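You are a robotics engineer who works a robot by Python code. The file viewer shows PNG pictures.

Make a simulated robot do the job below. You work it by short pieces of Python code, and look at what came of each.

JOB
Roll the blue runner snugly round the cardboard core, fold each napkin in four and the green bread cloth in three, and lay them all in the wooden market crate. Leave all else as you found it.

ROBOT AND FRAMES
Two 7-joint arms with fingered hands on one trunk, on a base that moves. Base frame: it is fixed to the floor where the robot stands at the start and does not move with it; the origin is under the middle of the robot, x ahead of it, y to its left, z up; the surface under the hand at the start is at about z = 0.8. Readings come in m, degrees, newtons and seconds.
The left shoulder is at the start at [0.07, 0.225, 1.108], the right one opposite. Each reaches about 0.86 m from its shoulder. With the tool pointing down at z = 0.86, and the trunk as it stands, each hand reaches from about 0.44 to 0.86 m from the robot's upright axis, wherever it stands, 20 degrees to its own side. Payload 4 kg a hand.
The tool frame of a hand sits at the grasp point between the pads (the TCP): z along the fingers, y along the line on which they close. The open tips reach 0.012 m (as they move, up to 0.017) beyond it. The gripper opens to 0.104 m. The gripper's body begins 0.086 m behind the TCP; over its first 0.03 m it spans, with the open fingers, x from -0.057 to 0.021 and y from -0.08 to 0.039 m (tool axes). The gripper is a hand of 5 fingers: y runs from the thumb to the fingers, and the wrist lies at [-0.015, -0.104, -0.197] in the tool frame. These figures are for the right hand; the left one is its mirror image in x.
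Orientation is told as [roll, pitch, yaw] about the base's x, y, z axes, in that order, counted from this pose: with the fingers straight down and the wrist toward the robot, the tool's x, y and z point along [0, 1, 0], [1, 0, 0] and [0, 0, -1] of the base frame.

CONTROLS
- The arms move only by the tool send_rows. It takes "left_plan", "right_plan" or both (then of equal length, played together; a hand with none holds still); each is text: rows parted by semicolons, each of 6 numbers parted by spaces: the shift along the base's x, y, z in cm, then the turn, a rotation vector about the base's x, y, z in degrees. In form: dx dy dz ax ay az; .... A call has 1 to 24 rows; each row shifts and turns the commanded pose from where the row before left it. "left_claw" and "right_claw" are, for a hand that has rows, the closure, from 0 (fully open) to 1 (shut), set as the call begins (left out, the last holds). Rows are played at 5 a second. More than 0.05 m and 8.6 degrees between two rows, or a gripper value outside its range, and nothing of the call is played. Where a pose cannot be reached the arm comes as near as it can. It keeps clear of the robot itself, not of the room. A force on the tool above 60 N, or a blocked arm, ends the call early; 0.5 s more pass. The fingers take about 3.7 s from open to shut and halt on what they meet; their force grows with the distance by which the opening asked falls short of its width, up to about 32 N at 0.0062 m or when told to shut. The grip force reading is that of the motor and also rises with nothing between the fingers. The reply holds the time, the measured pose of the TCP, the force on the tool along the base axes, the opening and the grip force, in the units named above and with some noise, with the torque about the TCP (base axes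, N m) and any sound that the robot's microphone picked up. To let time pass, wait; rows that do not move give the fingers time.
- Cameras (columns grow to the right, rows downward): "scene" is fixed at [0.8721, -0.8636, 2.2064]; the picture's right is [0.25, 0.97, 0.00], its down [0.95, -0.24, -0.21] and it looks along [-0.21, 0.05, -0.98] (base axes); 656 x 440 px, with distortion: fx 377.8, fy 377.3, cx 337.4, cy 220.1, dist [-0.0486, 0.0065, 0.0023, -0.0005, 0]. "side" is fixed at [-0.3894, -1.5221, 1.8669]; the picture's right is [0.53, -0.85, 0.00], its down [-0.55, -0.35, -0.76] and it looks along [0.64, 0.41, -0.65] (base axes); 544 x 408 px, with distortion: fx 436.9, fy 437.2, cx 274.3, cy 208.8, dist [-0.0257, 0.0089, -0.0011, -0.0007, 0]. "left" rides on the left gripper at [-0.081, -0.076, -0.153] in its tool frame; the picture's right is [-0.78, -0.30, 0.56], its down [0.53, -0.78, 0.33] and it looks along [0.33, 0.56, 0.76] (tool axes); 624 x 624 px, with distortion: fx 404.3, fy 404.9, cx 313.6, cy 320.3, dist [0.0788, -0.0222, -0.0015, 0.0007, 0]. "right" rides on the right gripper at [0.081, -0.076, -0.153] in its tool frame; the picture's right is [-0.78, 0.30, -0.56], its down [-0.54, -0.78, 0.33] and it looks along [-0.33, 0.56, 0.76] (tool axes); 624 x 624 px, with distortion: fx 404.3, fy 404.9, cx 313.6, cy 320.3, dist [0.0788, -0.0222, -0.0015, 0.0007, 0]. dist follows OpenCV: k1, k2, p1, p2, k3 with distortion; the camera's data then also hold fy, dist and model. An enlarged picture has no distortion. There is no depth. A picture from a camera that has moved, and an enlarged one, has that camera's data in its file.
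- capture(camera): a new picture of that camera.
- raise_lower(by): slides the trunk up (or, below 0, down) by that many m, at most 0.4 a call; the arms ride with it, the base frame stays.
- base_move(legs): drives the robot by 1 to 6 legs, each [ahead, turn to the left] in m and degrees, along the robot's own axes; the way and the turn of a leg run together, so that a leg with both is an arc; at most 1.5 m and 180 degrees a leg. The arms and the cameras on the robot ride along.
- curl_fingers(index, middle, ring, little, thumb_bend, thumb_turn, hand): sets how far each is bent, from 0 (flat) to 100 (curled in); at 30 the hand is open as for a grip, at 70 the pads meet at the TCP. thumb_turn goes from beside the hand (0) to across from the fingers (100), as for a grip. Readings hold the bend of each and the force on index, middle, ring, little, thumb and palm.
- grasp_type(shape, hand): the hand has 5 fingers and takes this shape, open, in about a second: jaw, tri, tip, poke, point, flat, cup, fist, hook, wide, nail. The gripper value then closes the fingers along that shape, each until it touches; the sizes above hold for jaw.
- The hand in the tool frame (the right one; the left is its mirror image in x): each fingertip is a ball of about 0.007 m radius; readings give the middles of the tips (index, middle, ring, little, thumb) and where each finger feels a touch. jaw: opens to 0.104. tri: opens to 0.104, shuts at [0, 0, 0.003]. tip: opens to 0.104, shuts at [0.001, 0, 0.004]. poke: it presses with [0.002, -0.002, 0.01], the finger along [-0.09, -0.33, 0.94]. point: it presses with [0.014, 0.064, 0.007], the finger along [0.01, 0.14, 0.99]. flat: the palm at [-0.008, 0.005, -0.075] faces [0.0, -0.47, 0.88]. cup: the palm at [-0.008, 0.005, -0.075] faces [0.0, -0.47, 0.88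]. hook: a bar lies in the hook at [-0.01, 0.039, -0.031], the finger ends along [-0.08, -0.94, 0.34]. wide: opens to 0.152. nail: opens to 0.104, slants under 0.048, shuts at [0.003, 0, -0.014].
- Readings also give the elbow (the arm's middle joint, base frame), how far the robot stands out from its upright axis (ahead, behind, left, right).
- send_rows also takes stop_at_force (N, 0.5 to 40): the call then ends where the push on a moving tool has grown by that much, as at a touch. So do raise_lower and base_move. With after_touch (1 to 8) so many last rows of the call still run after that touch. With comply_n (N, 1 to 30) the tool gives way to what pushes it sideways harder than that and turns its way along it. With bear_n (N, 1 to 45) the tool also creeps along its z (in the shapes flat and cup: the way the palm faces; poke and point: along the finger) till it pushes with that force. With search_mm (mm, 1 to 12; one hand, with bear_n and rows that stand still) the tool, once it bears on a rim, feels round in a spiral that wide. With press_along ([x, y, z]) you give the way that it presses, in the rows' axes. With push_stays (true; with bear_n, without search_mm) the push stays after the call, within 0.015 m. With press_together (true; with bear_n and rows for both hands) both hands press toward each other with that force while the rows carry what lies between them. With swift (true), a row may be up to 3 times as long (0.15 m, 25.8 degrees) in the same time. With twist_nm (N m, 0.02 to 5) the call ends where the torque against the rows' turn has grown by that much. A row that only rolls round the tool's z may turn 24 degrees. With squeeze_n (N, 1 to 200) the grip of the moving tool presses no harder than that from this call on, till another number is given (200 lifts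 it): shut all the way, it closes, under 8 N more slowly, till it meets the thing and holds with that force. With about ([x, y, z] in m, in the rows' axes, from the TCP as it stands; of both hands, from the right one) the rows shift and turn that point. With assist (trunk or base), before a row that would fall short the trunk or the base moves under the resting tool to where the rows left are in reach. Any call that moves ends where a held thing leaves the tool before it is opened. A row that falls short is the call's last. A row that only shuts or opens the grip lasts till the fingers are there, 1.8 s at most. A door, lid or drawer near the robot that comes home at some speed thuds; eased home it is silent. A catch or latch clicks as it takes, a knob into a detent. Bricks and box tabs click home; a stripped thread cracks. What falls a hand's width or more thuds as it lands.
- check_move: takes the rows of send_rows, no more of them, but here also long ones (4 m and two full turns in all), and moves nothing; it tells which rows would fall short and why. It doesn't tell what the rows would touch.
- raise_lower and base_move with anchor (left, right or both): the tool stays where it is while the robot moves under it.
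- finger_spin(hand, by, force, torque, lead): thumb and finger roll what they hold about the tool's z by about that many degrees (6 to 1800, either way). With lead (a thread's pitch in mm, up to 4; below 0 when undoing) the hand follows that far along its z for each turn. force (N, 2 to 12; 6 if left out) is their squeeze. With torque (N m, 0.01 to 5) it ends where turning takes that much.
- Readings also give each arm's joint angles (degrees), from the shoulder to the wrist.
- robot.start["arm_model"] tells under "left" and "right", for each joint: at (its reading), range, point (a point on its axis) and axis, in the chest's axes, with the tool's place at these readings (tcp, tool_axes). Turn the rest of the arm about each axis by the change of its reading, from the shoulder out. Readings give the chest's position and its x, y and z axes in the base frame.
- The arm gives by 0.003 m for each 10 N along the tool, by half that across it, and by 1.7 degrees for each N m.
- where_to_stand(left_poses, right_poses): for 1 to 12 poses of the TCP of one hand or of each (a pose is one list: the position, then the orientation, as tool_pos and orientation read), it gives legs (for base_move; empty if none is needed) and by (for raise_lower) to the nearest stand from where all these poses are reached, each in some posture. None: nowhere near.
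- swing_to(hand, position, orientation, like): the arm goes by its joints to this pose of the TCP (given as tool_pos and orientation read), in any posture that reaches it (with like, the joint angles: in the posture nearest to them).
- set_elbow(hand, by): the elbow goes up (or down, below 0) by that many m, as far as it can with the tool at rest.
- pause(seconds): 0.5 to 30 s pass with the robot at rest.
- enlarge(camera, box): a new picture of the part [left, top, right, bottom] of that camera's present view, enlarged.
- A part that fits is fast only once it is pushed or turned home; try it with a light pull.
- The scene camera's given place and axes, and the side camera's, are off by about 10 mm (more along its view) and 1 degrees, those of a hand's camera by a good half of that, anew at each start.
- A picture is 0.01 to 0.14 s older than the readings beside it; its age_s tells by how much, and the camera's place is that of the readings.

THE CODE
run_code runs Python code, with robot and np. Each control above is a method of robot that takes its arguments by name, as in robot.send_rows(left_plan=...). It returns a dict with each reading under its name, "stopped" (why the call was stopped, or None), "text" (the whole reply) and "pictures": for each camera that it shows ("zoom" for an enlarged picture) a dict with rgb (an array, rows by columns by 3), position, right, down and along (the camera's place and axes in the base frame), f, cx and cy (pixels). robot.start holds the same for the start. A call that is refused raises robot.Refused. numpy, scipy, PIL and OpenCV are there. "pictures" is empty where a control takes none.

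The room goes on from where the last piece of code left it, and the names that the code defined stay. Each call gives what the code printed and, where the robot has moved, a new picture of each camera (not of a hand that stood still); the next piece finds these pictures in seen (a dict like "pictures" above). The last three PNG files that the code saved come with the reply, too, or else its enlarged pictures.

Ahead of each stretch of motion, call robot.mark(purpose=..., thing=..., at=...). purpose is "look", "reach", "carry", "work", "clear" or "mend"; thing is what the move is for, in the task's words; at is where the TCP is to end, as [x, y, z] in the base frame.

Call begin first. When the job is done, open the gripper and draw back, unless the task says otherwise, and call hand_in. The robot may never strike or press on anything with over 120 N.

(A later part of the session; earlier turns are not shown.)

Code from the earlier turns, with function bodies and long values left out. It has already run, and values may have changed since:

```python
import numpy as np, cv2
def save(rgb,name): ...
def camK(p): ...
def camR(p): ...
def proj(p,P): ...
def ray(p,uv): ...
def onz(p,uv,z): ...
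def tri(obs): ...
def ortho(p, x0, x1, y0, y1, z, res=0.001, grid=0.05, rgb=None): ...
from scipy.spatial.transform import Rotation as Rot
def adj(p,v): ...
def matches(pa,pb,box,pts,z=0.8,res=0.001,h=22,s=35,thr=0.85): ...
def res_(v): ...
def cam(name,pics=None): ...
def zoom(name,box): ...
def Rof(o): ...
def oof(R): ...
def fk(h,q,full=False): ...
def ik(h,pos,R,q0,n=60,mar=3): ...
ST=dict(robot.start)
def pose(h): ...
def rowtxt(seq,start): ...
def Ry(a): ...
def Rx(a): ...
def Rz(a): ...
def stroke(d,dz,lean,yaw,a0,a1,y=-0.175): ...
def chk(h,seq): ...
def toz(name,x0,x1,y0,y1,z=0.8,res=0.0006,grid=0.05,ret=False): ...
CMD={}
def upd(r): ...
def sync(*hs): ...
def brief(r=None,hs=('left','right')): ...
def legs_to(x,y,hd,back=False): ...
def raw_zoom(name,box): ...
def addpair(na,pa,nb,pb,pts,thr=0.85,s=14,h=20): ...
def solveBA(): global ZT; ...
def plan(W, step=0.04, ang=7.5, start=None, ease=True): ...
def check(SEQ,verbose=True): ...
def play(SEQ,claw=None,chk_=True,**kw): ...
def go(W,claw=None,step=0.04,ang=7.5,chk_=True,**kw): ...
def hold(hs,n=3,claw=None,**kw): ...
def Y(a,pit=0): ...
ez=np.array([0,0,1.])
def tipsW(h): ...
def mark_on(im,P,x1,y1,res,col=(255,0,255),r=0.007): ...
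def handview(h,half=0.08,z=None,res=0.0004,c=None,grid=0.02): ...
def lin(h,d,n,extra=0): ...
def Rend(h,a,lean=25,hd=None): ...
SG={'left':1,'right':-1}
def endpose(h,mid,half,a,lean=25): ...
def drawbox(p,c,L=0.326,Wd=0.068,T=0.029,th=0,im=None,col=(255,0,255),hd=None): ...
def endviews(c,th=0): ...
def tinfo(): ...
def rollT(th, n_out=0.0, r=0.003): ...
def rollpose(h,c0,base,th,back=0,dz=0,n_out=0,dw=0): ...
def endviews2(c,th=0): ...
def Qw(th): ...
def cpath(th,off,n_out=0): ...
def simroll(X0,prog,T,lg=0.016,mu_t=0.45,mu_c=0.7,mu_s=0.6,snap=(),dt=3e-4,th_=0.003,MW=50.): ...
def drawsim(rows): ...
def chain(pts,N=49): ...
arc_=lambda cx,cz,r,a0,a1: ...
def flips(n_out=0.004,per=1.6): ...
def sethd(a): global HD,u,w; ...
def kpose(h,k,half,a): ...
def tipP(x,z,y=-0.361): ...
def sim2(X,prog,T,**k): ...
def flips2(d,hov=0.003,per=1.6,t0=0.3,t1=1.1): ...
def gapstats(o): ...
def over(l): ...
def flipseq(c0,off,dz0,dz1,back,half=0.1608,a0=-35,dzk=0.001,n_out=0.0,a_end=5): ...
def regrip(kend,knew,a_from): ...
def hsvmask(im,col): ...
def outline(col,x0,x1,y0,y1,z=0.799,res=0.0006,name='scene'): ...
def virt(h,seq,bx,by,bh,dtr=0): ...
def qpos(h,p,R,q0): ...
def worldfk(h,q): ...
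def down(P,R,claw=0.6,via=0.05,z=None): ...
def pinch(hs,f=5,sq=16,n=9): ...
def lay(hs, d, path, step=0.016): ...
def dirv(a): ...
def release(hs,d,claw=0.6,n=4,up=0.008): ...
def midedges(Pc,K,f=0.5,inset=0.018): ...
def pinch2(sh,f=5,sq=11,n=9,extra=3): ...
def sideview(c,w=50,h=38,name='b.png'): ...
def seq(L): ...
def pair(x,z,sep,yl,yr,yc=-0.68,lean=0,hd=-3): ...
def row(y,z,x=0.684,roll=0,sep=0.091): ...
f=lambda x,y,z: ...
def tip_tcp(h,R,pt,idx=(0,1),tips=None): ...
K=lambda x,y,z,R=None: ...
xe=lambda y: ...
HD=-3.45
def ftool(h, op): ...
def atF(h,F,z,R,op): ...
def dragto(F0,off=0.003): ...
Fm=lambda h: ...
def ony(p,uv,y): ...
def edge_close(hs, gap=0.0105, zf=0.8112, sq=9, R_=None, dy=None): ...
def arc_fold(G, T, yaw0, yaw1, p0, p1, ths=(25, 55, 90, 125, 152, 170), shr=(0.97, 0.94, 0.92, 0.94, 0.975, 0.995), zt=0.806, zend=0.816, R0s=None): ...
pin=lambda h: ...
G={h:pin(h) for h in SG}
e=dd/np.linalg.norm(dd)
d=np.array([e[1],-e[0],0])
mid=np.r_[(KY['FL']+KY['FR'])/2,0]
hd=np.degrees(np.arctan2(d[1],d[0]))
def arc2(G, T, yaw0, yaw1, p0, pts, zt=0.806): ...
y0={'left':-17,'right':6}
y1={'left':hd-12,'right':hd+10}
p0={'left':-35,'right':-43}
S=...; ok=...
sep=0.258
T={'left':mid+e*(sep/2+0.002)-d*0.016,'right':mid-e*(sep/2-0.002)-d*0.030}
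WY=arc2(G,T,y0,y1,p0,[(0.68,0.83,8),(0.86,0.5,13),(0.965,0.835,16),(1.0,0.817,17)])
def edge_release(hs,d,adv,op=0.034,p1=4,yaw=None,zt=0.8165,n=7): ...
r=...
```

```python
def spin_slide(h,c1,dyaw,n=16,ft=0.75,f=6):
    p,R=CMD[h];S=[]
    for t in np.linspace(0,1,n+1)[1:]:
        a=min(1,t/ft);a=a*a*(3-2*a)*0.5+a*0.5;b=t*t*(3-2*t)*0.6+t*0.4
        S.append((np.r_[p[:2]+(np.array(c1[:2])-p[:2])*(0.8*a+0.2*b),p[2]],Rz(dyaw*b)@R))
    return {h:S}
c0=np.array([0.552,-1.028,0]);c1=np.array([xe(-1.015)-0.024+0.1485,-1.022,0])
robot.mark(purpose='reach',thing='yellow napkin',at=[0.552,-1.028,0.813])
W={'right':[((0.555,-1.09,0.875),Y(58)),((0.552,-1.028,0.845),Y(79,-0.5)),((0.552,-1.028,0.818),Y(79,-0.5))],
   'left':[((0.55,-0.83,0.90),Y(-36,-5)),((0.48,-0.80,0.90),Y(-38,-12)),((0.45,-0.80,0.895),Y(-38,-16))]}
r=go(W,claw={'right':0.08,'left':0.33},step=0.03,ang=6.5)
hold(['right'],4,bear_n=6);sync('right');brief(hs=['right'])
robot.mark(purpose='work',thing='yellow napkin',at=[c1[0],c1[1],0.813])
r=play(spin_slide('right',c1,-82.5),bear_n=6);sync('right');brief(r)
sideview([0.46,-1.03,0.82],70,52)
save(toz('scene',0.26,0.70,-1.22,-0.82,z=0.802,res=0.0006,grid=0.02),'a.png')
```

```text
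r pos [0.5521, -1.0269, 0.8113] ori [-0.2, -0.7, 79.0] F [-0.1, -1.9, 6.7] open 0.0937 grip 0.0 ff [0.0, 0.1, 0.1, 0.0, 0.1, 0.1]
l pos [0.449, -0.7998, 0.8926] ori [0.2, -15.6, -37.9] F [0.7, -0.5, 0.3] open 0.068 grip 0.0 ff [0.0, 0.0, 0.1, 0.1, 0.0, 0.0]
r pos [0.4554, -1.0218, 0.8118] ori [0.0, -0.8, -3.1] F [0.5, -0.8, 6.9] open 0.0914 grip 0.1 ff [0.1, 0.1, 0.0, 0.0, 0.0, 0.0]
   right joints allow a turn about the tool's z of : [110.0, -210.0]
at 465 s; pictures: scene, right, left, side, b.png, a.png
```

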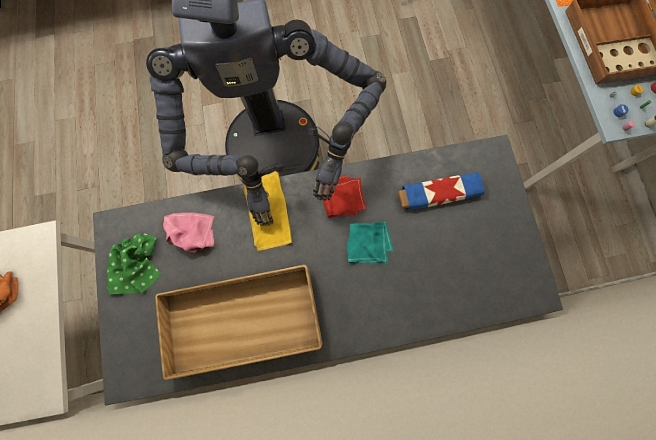

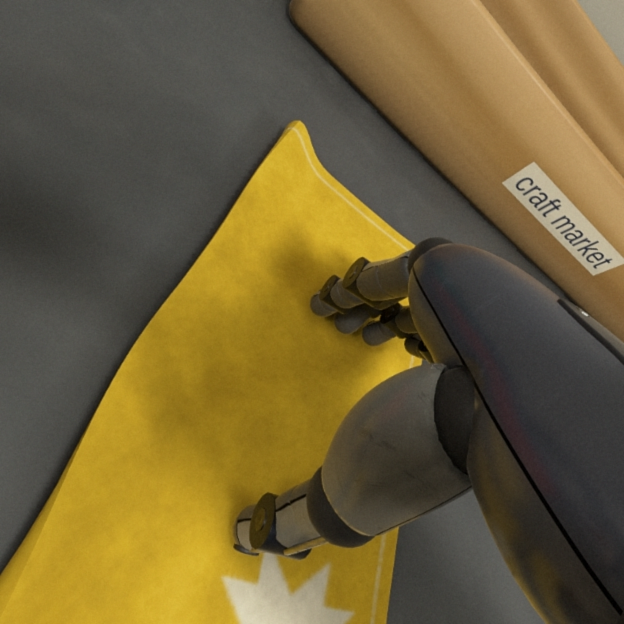

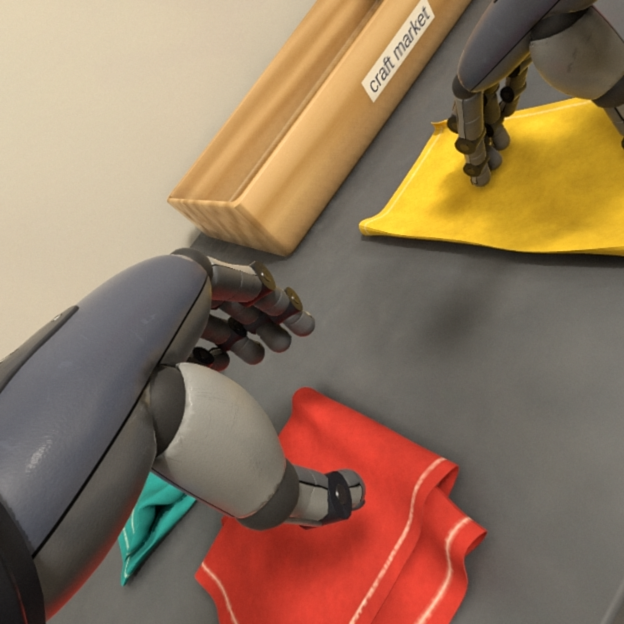

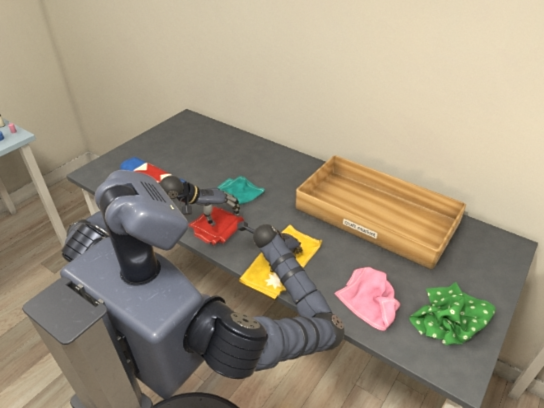

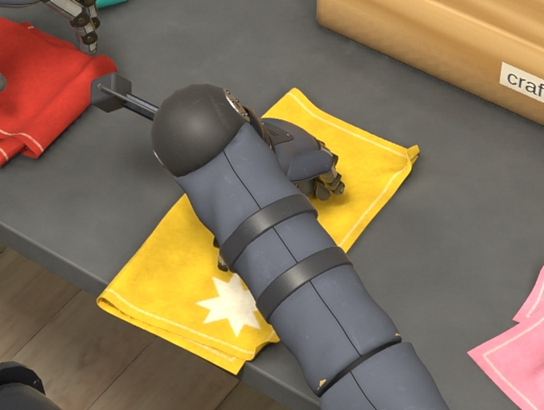

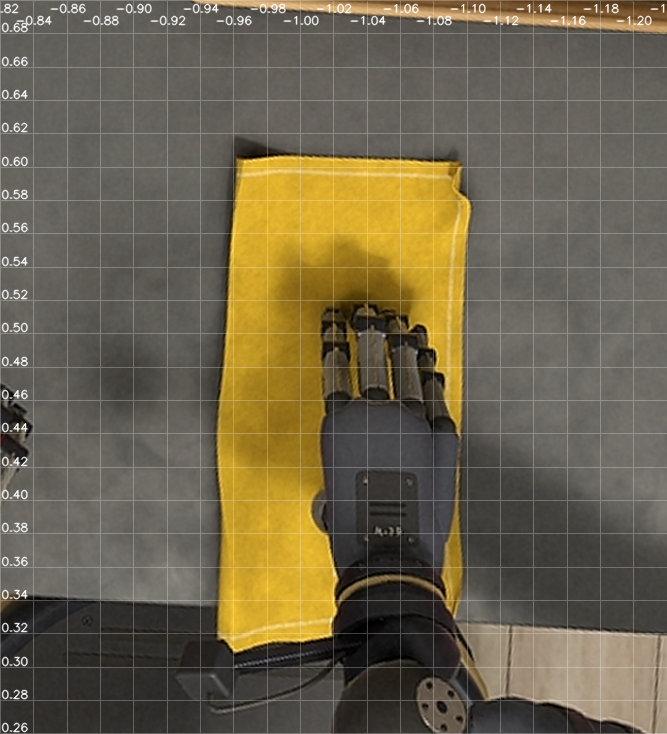

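```python
play({'right':lin('right',(-0.005,0,0),2)},chk_=False,bear_n=6);sync('right')
def ttool(o): return np.array([0,-0.008-o/2,0.0035])
def atT(T,R,o): return (np.array(T,float)-R@ttool(o),R)
TY={'left':-0.971,'right':-1.075}
RG={h:Y(HD-SG[h]*25,-43) for h in SG};op=0.07
pre={h:atT((xe(TY[h])-0.022,TY[h]+SG[h]*0.008,0.767),RG[h],op) for h in SG}
p,R=CMD['right']
W={'right':[(p+[0,0,0.025],R),((0.385,-1.08,0.865),Y(10,-18)),(pre['right'][0]+[-0.012,-0.008,0.035],Y(HD+24,-36)),pre['right']],
   'left':[((0.44,-0.82,0.89),Y(-37,-18)),((0.385,-0.90,0.872),Y(-33,-24)),(pre['left'][0]+[-0.012,0.01,0.035],Y(HD-26,-36)),pre['left']]}
S=plan(W,0.025,6)
def lowest(h,S,o):
    return [np.round((p+R@ttool(o))[[0,2]],3).tolist() for p,R in S[h]]
print(lowest('right',S,0.07));print(pre);print(check(S))
```

```text
[[0.408, 0.819], [0.407, 0.837], [0.397, 0.845], [0.383, 0.849], [0.367, 0.85], [0.352, 0.849], [0.337, 0.846], [0.321, 0.84], [0.306, 0.831], [0.293, 0.819], [0.29, 0.801], [0.299, 0.778], [0.305, 0.767]]
{'left': (array([ 0.33686938, -0.97684452,  0.79888567]), array([[ 0.47639167,  0.64303044,  0.59963559],
       [ 0.87923318, -0.34841081, -0.32489834],
       [ 0.        ,  0.68199836, -0.7313537 ]])), 'right': (array([ 0.33208676, -1.07232544,  0.79888567]), array([[-0.36731303,  0.68023016,  0.63432489],
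       [ 0.93009738,  0.26863574,  0.25050688],
       [ 0.        ,  0.68199836, -0.7313537 ]]))}
True
at 466 s; pictures: scene, right, side
```

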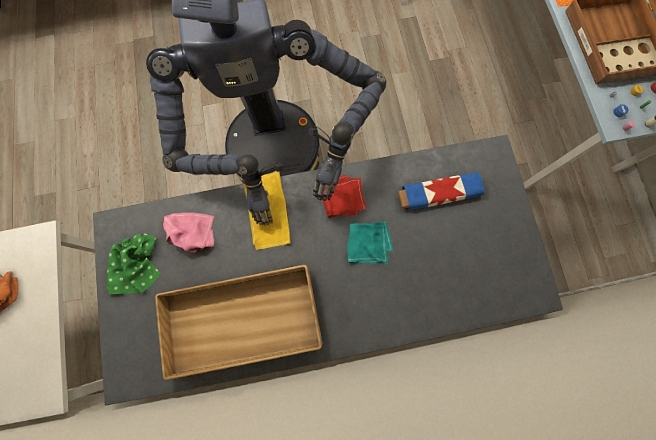

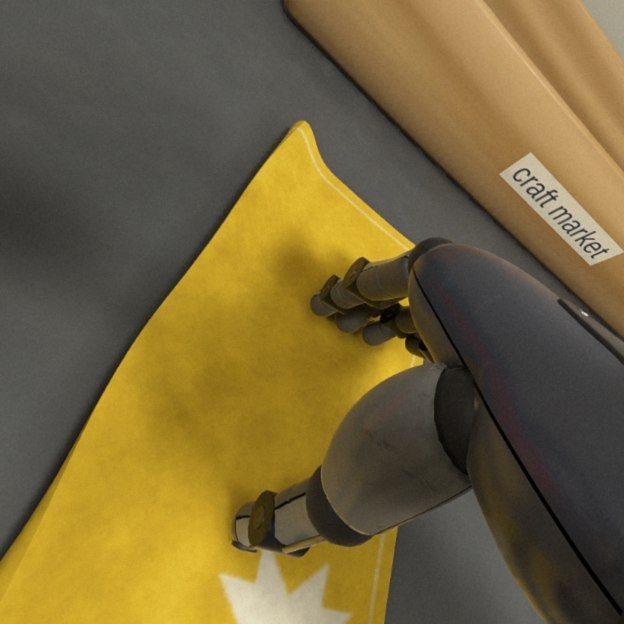

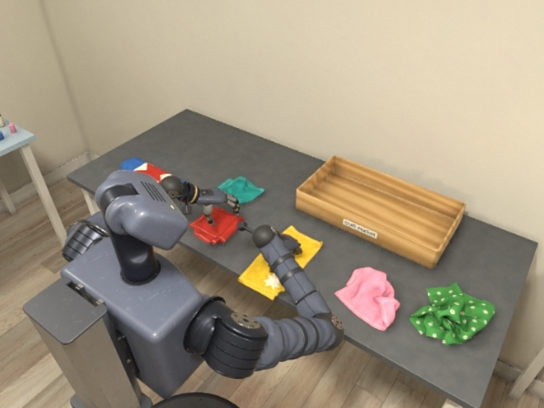

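```python
def under(h,y,R,op=0.07,out=0.048,Rup=None):
    x=xe(y);s=SG[h]
    return [atT((x-out+0.008,y+s*0.016,0.822),R if Rup is None else Rup,op),atT((x-out,y+s*0.012,0.785),R,op),atT((x-out+0.012,y+s*0.009,0.766),R,op),atT((x-0.022,y+s*0.007,0.765),R,op)]
W={'right':[(p+[0,0,0.025],R),((0.385,-1.08,0.865),Y(10,-16))]+under('right',TY['right'],RG['right'],Rup=Y(HD+24,-30)),
   'left':[((0.44,-0.82,0.89),Y(-37,-18)),((0.385,-0.90,0.872),Y(-33,-20))]+under('left',TY['left'],RG['left'],Rup=Y(HD-27,-30))}
S=plan(W,0.022,6);print(lowest('right',S,0.07));ok=check(S)
if ok:
    robot.mark(purpose='reach',thing='yellow napkin',at=W['right'][-1][0].tolist())
    r=play(S,claw=0.32);brief(r)
    for h in SG: print(tipsW(h).round(3)[[0,1,4]].tolist())
    sideview([0.36,-1.03,0.80],45,34)
```

```text
[[0.408, 0.819], [0.408, 0.836], [0.399, 0.844], [0.386, 0.848], [0.371, 0.851], [0.355, 0.851], [0.341, 0.849], [0.328, 0.846], [0.316, 0.842], [0.304, 0.836], [0.291, 0.826], [0.283, 0.814], [0.28, 0.8], [0.28, 0.779], [0.294, 0.766], [0.305, 0.765]]
l pos [0.3368, -0.9782, 0.7938] ori [0.1, -42.6, -28.4] F [0.4, -2.5, 1.2] open 0.068 grip 0.0 ff [0.1, 0.0, 0.0, 0.0, 0.0, 0.1]
r pos [0.3307, -1.0712, 0.7939] ori [0.2, -42.8, 21.1] F [-1.1, -0.7, 1.3] open 0.0709 grip 0.0 ff [0.0, 0.0, 0.1, 0.1, 0.0, 0.1]
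   left joints allow a turn about the tool's z of : [120.0, -40.0]
   right joints allow a turn about the tool's z of : [110.0, -110.0]
[[0.364, -1.0, 0.82], [0.371, -0.985, 0.819], [0.311, -0.964, 0.762]]
[[0.36, -1.054, 0.819], [0.366, -1.069, 0.82], [0.303, -1.082, 0.762]]
at 470 s; pictures: scene, right, left, side, b.png
```

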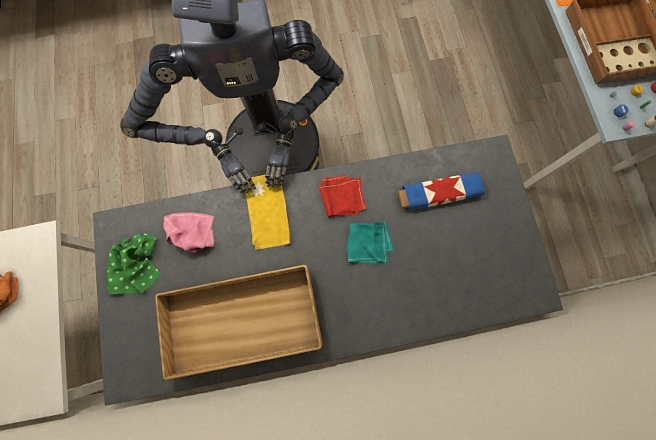

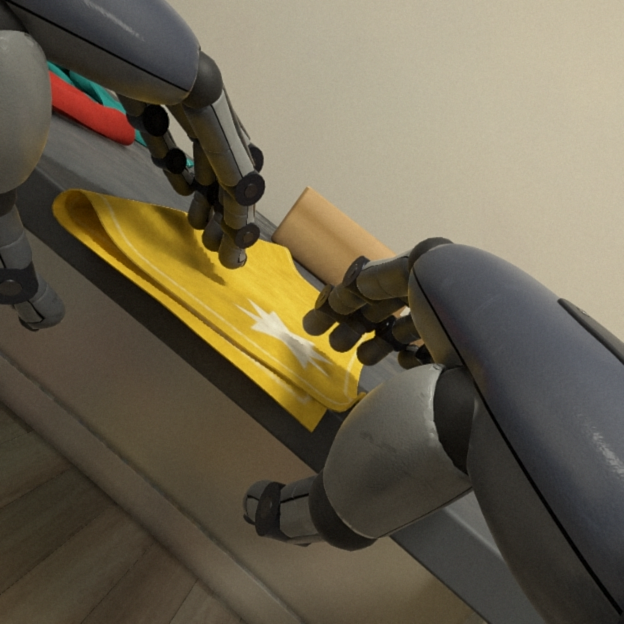

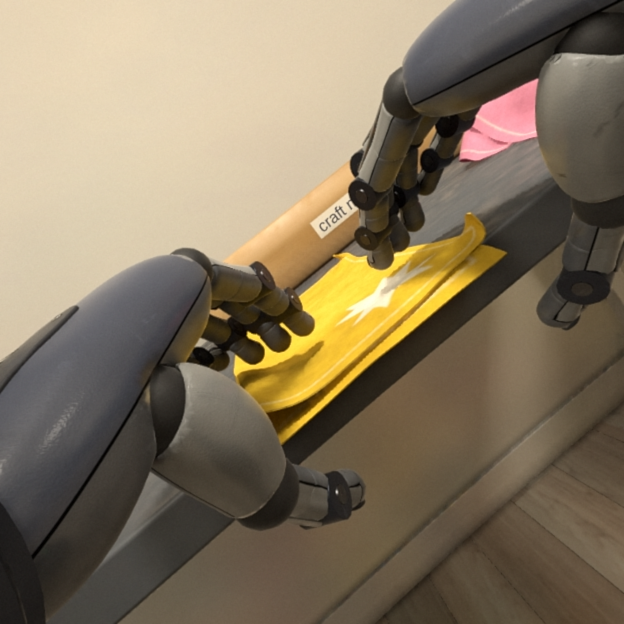

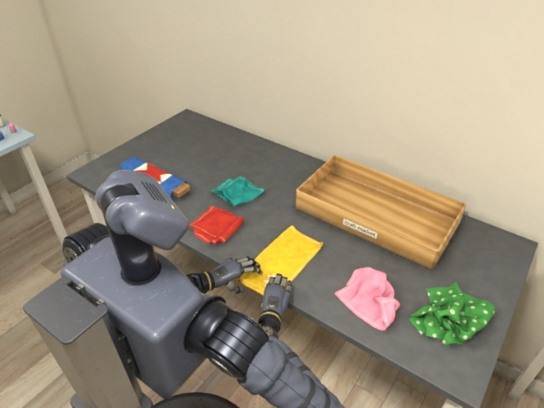

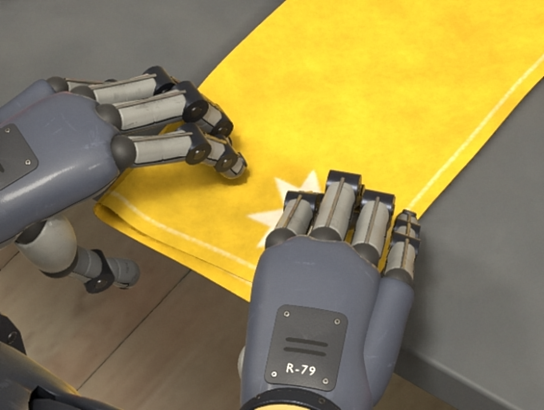

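```python
pl=cam('left');pr=cam('right')
print(tri([(pr,[312,431]),(pl,[506,252])]),tri([(pr,[338,410]),(pl,[484,236])]),xe(-1.08))
print(onz(pr,[54,205],0.803))
def edge_close2(TY,gap=0.0105,zT=0.8045,sq=9,extra=3):
    S={};hs=list(TY);n=int(np.ceil(max(ST[h+'_opening'] for h in hs)/0.0056))
    for h in hs:
        p,R=CMD[h];o0=ST[h+'_opening'];T0=p+R@ttool(o0);S[h]=[];m=o0/0.0056
        for i in range(n+extra):
            o=max(0,o0-0.0056*(i+1));f=min(1,(i+1)/m);w=min(1,(i+1)/3);w=w*w*(3-2*w)
            Tt=np.array([T0[0]+(xe(TY[h])-gap-T0[0])*w,T0[1]+(TY[h]-T0[1])*min(1,f*1.8),T0[2]+(zT-T0[2])*f])
            S[h].append(atT(Tt,R,o))
    r=play(S,claw=1.0,chk_=False,squeeze_n=sq)
    for h in hs: print(h,'open',ST[h+'_opening'],'grip',ST[h+'_grip_force'],'F',ST[h+'_ft_force'],'tips',[ST[h+'_fingertips'][i] for i in (0,1,4)],ST[h+'_finger forces'])
    return r
```

```text
(array([ 0.30092649, -1.0781759 ,  0.7964967 ]), [0.00011010579309660674, 0.00011010579309678747]) (array([ 0.31445183, -1.08283156,  0.8038991 ]), [0.00031765823349783805, 0.0003176582334977585]) 0.32675600000000005
[[ 0.30070064 -0.95522905  0.803     ]]
at 470 s; pictures: none, as the robot has not moved
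```

```python
def edge_close2(TY,gap=0.0105,deep=0.007,sq=9,extra=3):
    S={};hs=list(TY);n=int(np.ceil(max(ST[h+'_opening'] for h in hs)/0.0056))
    for h in hs:
        p,R=CMD[h];o0=ST[h+'_opening'];T0=p+R@ttool(o0);S[h]=[];dp=deep[h] if isinstance(deep,dict) else deep
        zT=0.8045+min(dp,0.006)*0.9+0.001
        for i in range(n+extra):
            o=max(0,o0-0.0056*(i+1));w=min(1,(i+1)/3);w=w*w*(3-2*w)
            z=np.interp(o,[0,0.012,o0],[zT,zT-0.0035,T0[2]]);fx=np.interp(o,[0,0.004,0.018],[dp,dp,0])
            Tt=np.array([T0[0]+(xe(TY[h])-gap-T0[0])*w+fx,T0[1]+(TY[h]-T0[1])*min(1,(i+1)/n*1.8),z])
            S[h].append(atT(Tt,R,o))
    r=play(S,claw=1.0,chk_=False,squeeze_n=sq)
    for h in hs: print(h,'open',ST[h+'_opening'],'grip',ST[h+'_grip_force'],'F',ST[h+'_ft_force'],'tips',[ST[h+'_fingertips'][i] for i in (0,1,4)],ST[h+'_finger forces'])
    return r
r=edge_close2({'left':-0.969,'right':-1.065},deep={'left':0.002,'right':0.008})
save(np.hstack([zoom('left',[230,300,430,500])['rgb'],zoom('right',[200,300,400,500])['rgb']]),'a.png')
save(toz('scene',0.26,0.66,-1.16,-0.90,z=0.802,res=0.0005,grid=0.02),'b.png')
```

```text
left open 0.0 grip 8.9 F [1.7, -2.7, 4.4] tips [[-0.007, 0.0029, 0.0035], [0.0105, 0.0017, 0.0052], [-0.0007, -0.0096, 0.0036]] [0.0, 0.0, 0.0, 0.0, 0.0, 0.0]
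right open 0.0 grip 4.9 F [-3.2, -0.6, 0.9] tips [[0.0071, 0.0033, 0.0037], [-0.0112, 0.003, 0.0046], [0.0006, -0.0109, 0.0039]] [0.0, 0.0, 0.1, 0.0, 2.5, 0.1]
at 473 s; pictures: scene, right, left, side, a.png, b.png
```

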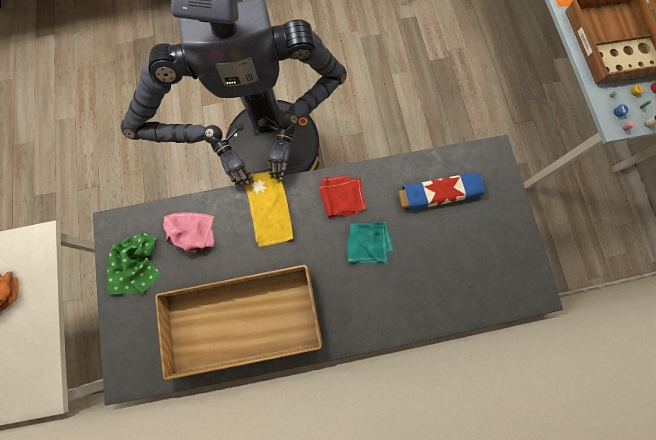

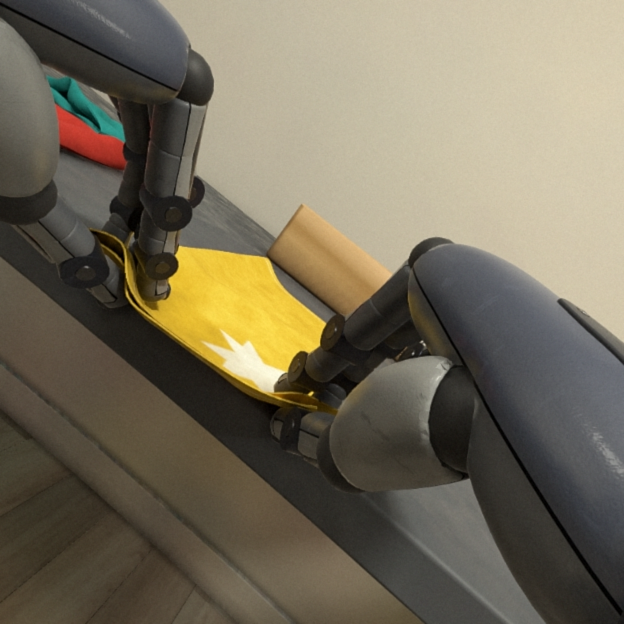

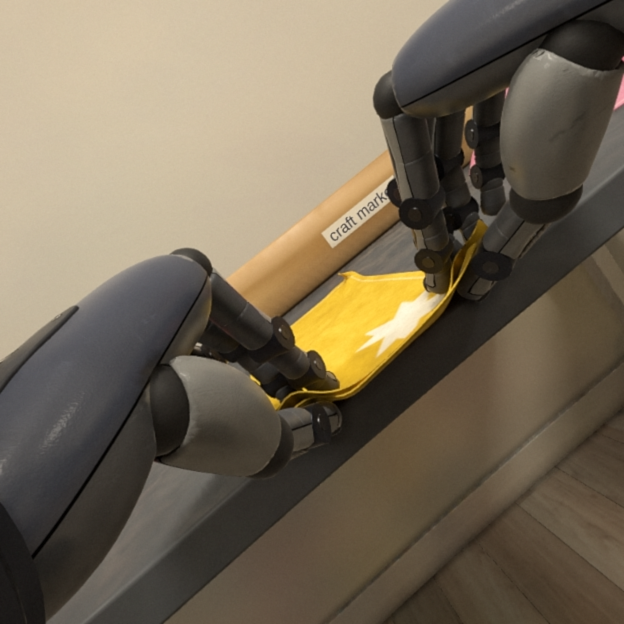

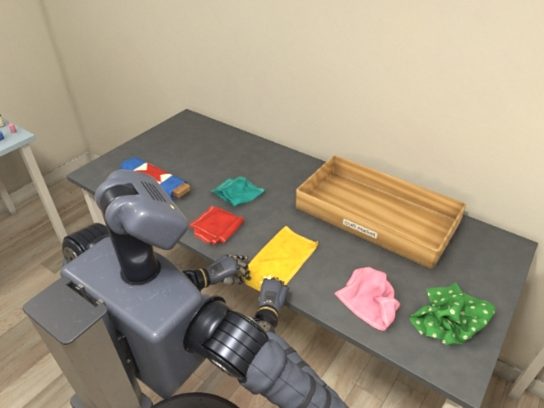

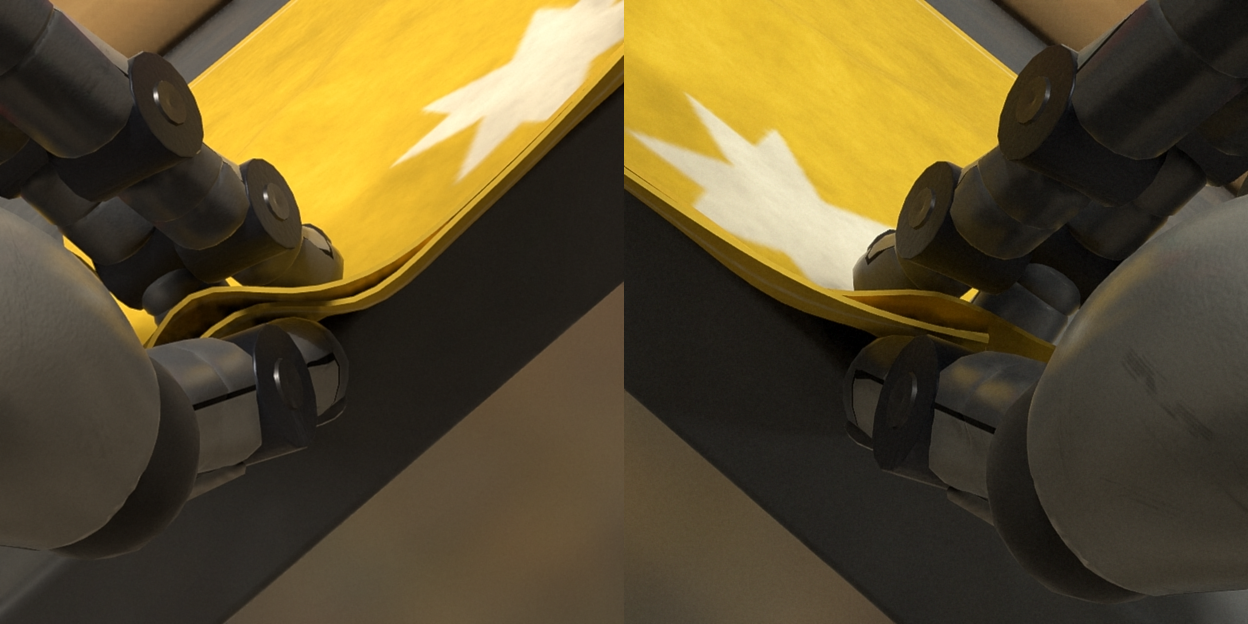

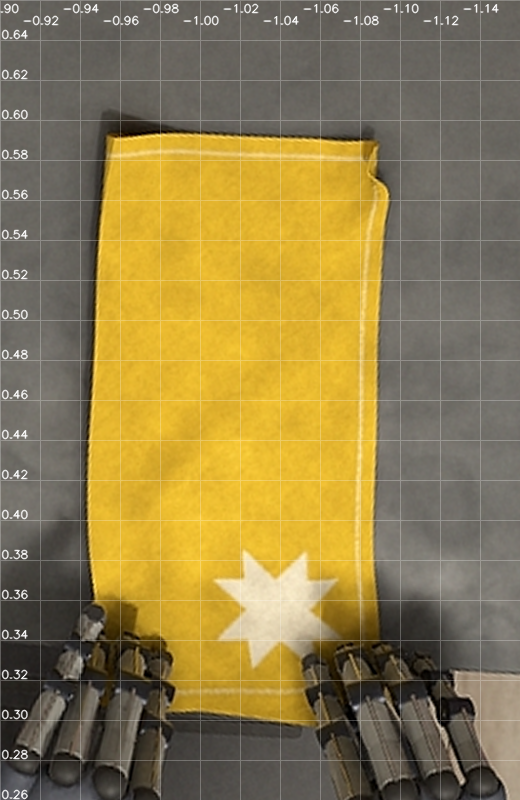

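```python
from scipy.spatial.transform import Slerp
def arc3(G,T,R1,pts,zt=0.806):
    W={}
    for h in G:
        r=np.linalg.norm((T[h]-G[h])[:2])/2;W[h]=[];sl=Slerp([0,1],Rot.from_matrix([CMD[h][1],R1[h]]))
        for f,k,s in pts:
            R=sl(s).as_matrix()
            W[h].append((np.r_[(G[h]+(T[h]-G[h])*f)[:2],k if 0.79<k<0.86 and f>0.9 else zt+r*k]-R@np.array([0,-0.002,0.004]),R))
    return W
ARC=[(0.01,0.14,0.08),(0.16,0.46,0.45),(0.33,0.77,0.68),(0.5,0.92,0.8),(0.68,0.85,0.88),(0.86,0.54,0.95),(0.965,0.841,1),(1.0,0.824,1)]
sync();G={h:pin(h) for h in SG};print(G)
T={'left':np.array([0.571,-0.975,0]),'right':np.array([0.567,-1.068,0])}
R1={h:Ry(12)@Rx(-SG[h]*7)@Y(HD-SG[h]*42) for h in SG};print(R1['left'][:,2])
WY=arc3(G,T,R1,ARC);S=plan(WY,0.017,5.5);ok=check(S);print(ok)
if ok:
    robot.mark(purpose='work',thing='yellow napkin',at=WY['left'][-1][0].tolist())
    r=play(S);brief(r)
    sideview([0.52,-1.02,0.83],45,34)
    save(toz('scene',0.38,0.66,-1.16,-0.88,z=0.803,res=0.0005,grid=0.02),'a.png')
```

```text
{'left': array([ 0.32869553, -0.97178688,  0.80890403]), 'right': array([ 0.32765524, -1.06394159,  0.81070404])}
[-0.20636195 -0.12186934 -0.97085664]
True
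l pos [0.5728, -0.9773, 0.8294] ori [-13.5, 3.3, -45.2] F [0.3, -3.3, -0.1] open 0.0 grip 8.5 ff [0.1, 0.0, 0.1, 0.1, 0.0, 0.0]
r pos [0.5701, -1.0651, 0.8306] ori [13.4, 4.5, 38.9] F [1.5, 2.8, 0.0] open 0.0 grip 8.9 ff [0.1, 0.0, 0.0, 0.1, 0.1, 0.0]
   left joints allow a turn about the tool's z of : [40.0, -110.0]
   right joints allow a turn about the tool's z of : [110.0, -30.0]
at 478 s; pictures: scene, right, left, side, b.png, a.png
```

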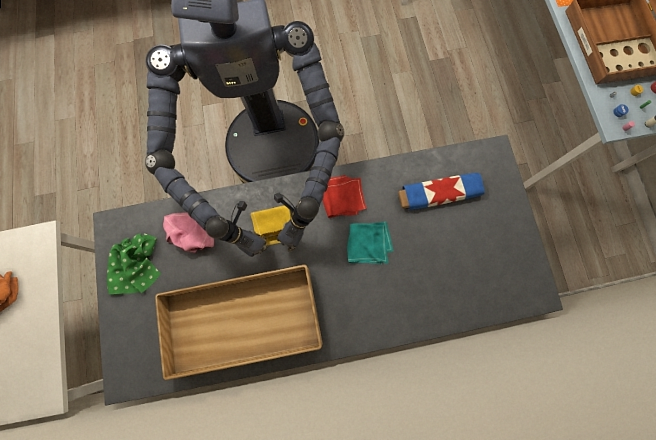

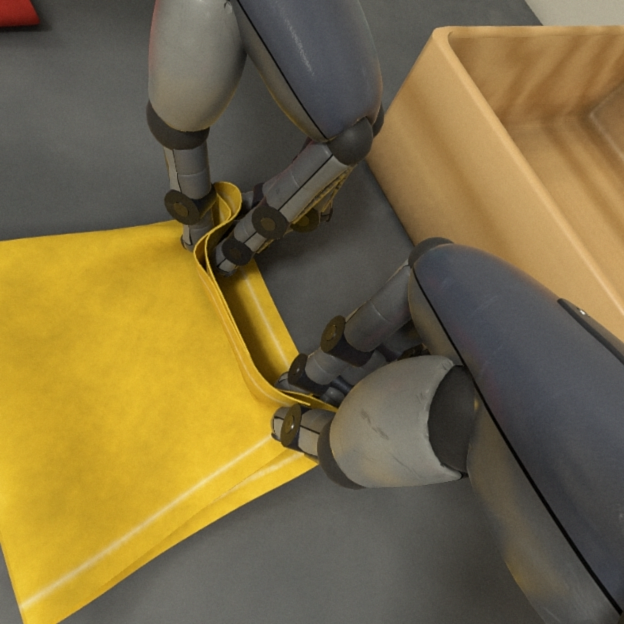

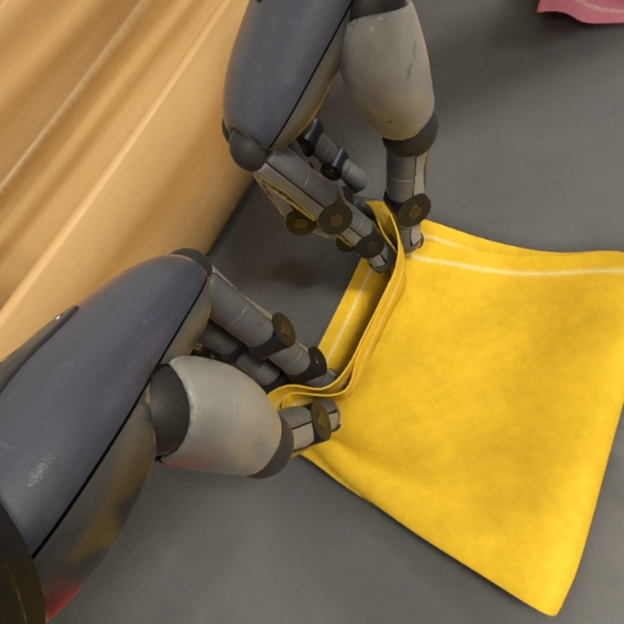

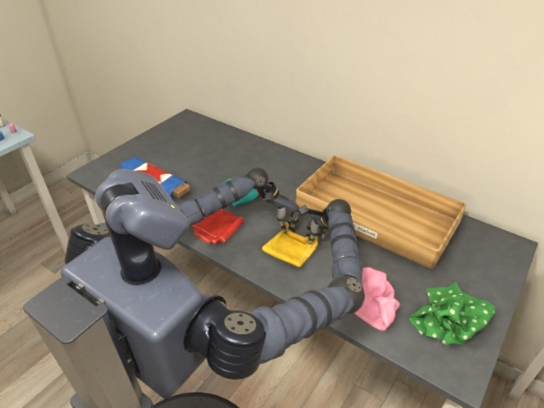

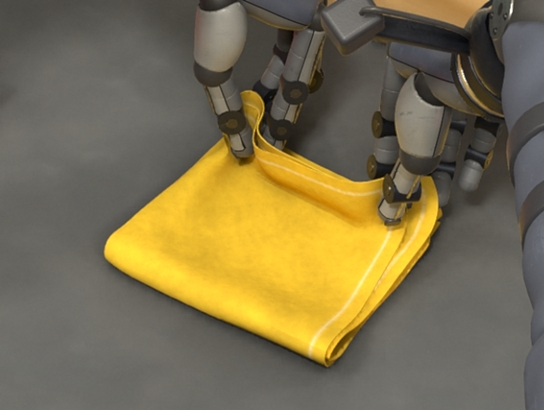

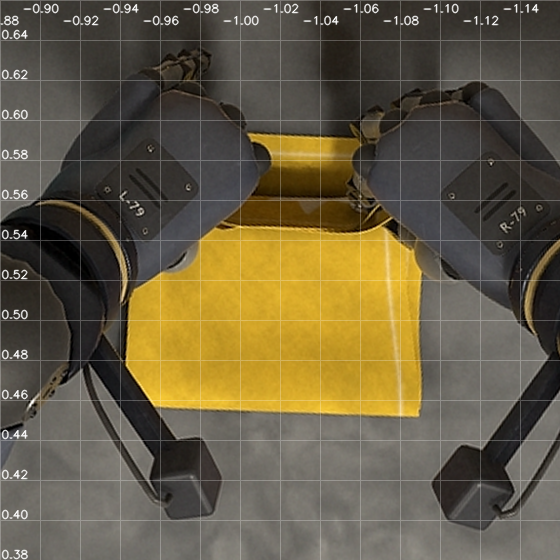

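```python
def edge_release(R1,d,adv,op=0.032,zt=0.819,n=7,out=0.004):
    S={}
    for h in R1:
        p,R=CMD[h];T0=p+R@ttool(0);S[h]=[];sl=Slerp([0,1],Rot.from_matrix([R,R1[h]]))
        for i in range(n):
            f=(i+1)/n;o=min(op,0.0056*(i+1));Ri=sl(f).as_matrix();g=max(0,(i-0.5)/(n-1.5))
            Tt=T0+d*adv[h]*g+SG[h]*np.cross(ez,d)*out*f;Tt[2]=T0[2]+(zt-T0[2])*f
            S[h].append(atT(Tt,Ri,o))
    return play(S,claw=1-op/0.103,chk_=False)
robot.mark(purpose='clear',thing='yellow napkin',at=[0.60,-0.93,0.89])
d=dirv(HD);e=dirv(HD+90)
edge_release({h:Rx(-SG[h]*5)@Y(HD-SG[h]*42) for h in SG},d,{'left':0.026,'right':0.026})
r=go({h:[(CMD[h][0]+d*0.004+SG[h]*e*0.006+[0,0,0.022],CMD[h][1]),(CMD[h][0]+SG[h]*e*0.07+[-0.05,0,0.085],Y(HD-SG[h]*30,-5))] for h in SG},step=0.028);brief(r)
sideview([0.52,-1.02,0.83],45,34)
save(toz('scene',0.38,0.66,-1.16,-0.88,z=0.803,res=0.0005,grid=0.02),'a.png')
```

```text
l pos [0.5646, -0.9149, 0.9081] ori [0.0, -5.0, -33.1] F [-0.5, 0.4, 0.2] open 0.0337 grip 0.1 ff [0.1, 0.0, 0.1, 0.1, 0.1, 0.0]
r pos [0.5537, -1.1324, 0.9088] ori [0.3, -5.3, 27.1] F [0.4, -0.5, 0.0] open 0.0327 grip 0.0 ff [0.0, 0.0, 0.0, 0.1, 0.0, 0.1]
   left joints allow a turn about the tool's z of : [90.0, -80.0]
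   right joints allow a turn about the tool's z of : [150.0, -90.0]
at 482 s; pictures: scene, right, left, side, b.png, a.png
```

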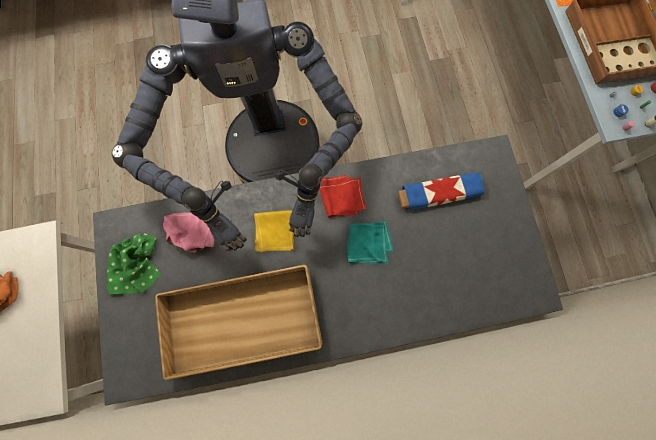

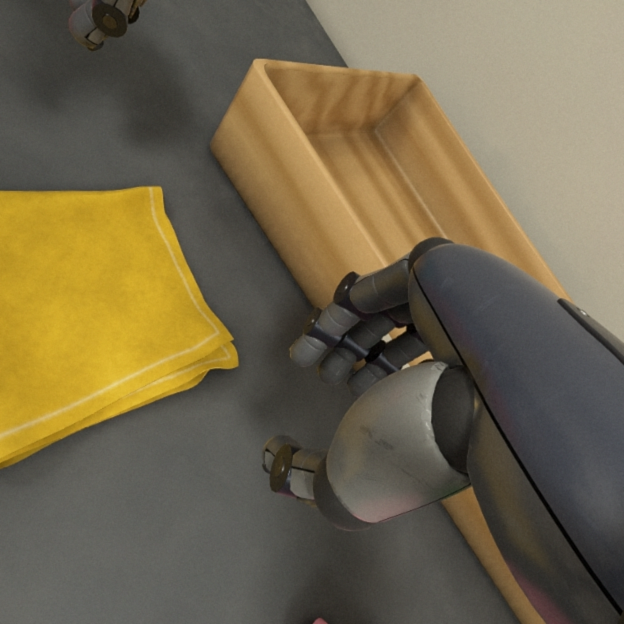

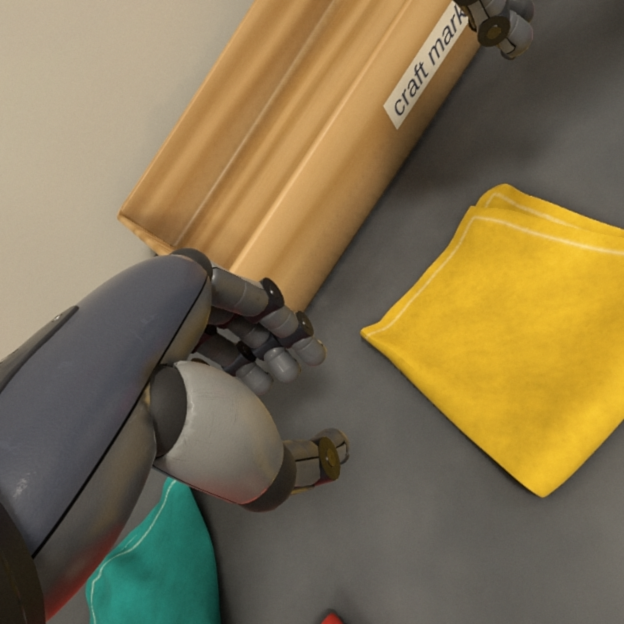

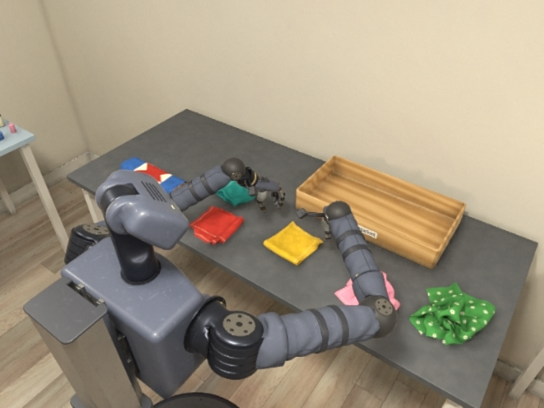

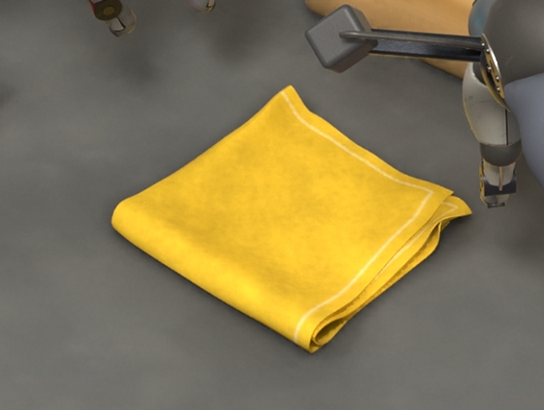

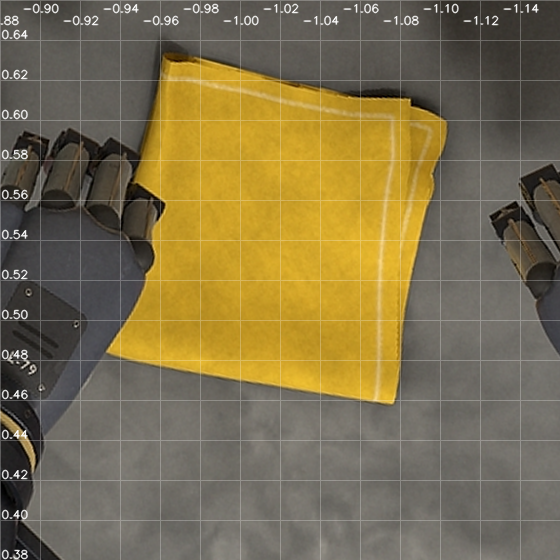

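```python
save(toz('scene',0.28,0.72,-1.72,-1.10,z=0.815,res=0.0005,grid=0.02),'a.png')
sideview([0.47,-1.33,0.82],45,34)
save(toz('side',0.28,0.72,-1.72,-1.10,z=0.815,res=0.0005,grid=0.02),'c.png')
```

```text
at 482 s; pictures: a.png, b.png, c.png
```

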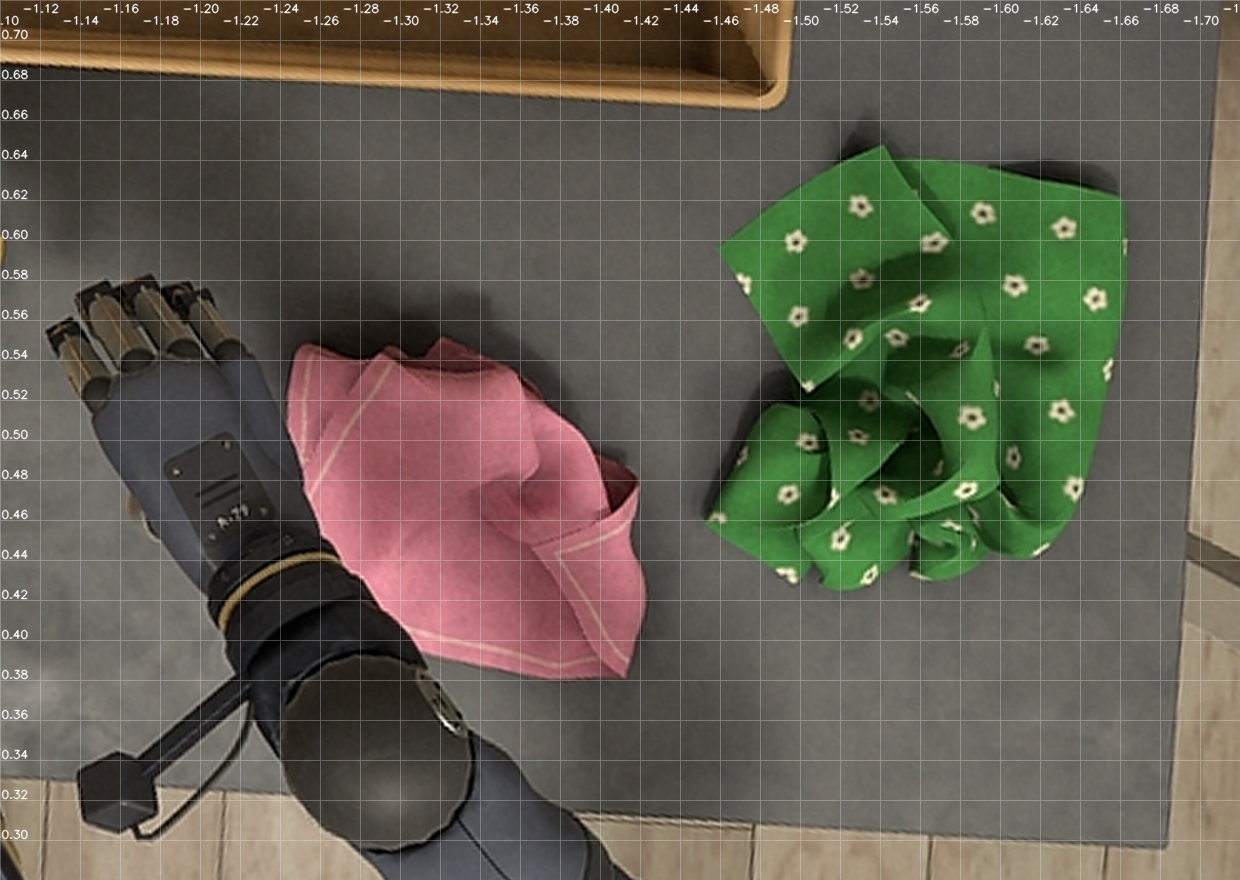

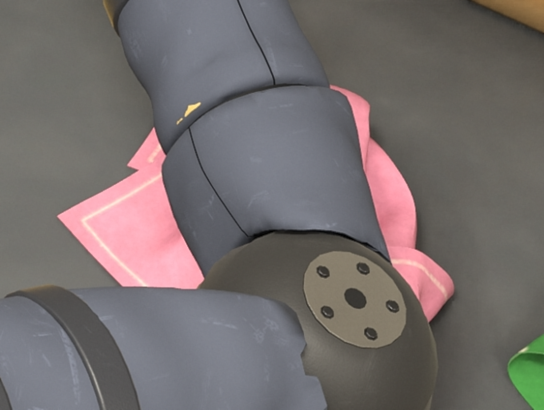

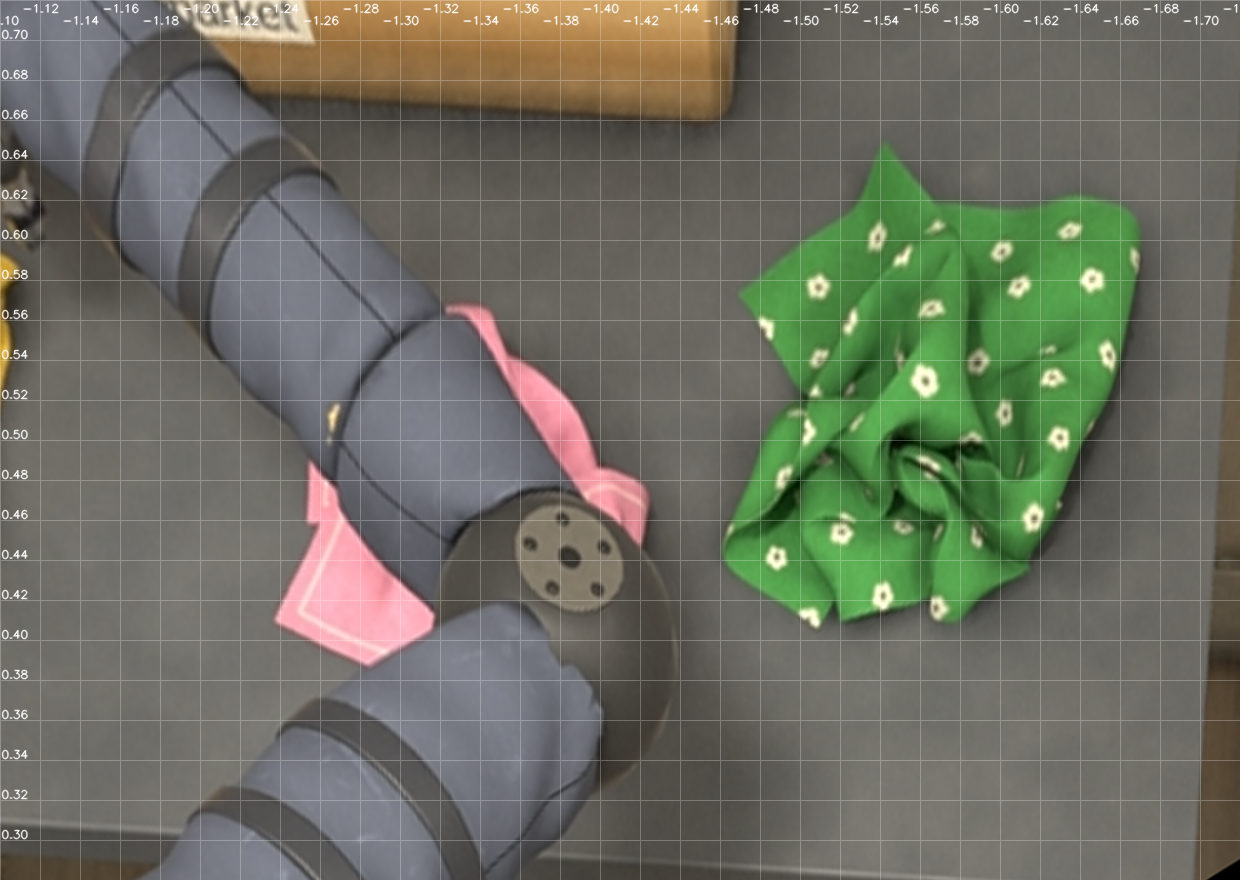

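```python
robot.mark(purpose='reach',thing='pink napkin',at=[0.51,-1.42,0.91])
L=legs_to(-0.135,-1.275,HD,back=True);print(L)
r=upd(robot.base_move(legs=L));sync();brief(r);print(ST['robot x, y, heading'])
save(toz('scene',0.28,0.62,-1.50,-1.16,z=0.815,res=0.0005,grid=0.02),'a.png')
sideview([0.47,-1.33,0.82],45,34)
```

```text
[[0, 84.6635127270867], [-0.29709131592828486, 0], [0, -84.9135127270867]]
l pos [0.5213, -1.1886, 0.9077] ori [0.0, -4.9, -31.7] F [0.6, 0.7, 0.0] open 0.0337 grip 0.1 ff [0.1, 0.0, 0.1, 0.1, 0.0, 0.1]
r pos [0.5161, -1.4059, 0.9088] ori [0.2, -5.2, 28.1] F [-0.1, -1.4, -0.4] open 0.0327 grip 0.3 ff [0.1, 0.0, 0.0, 0.1, 0.0, 0.1]
[-0.1351, -1.2729, -1.7]
at 491 s; pictures: scene, right, left, side, a.png, b.png
```

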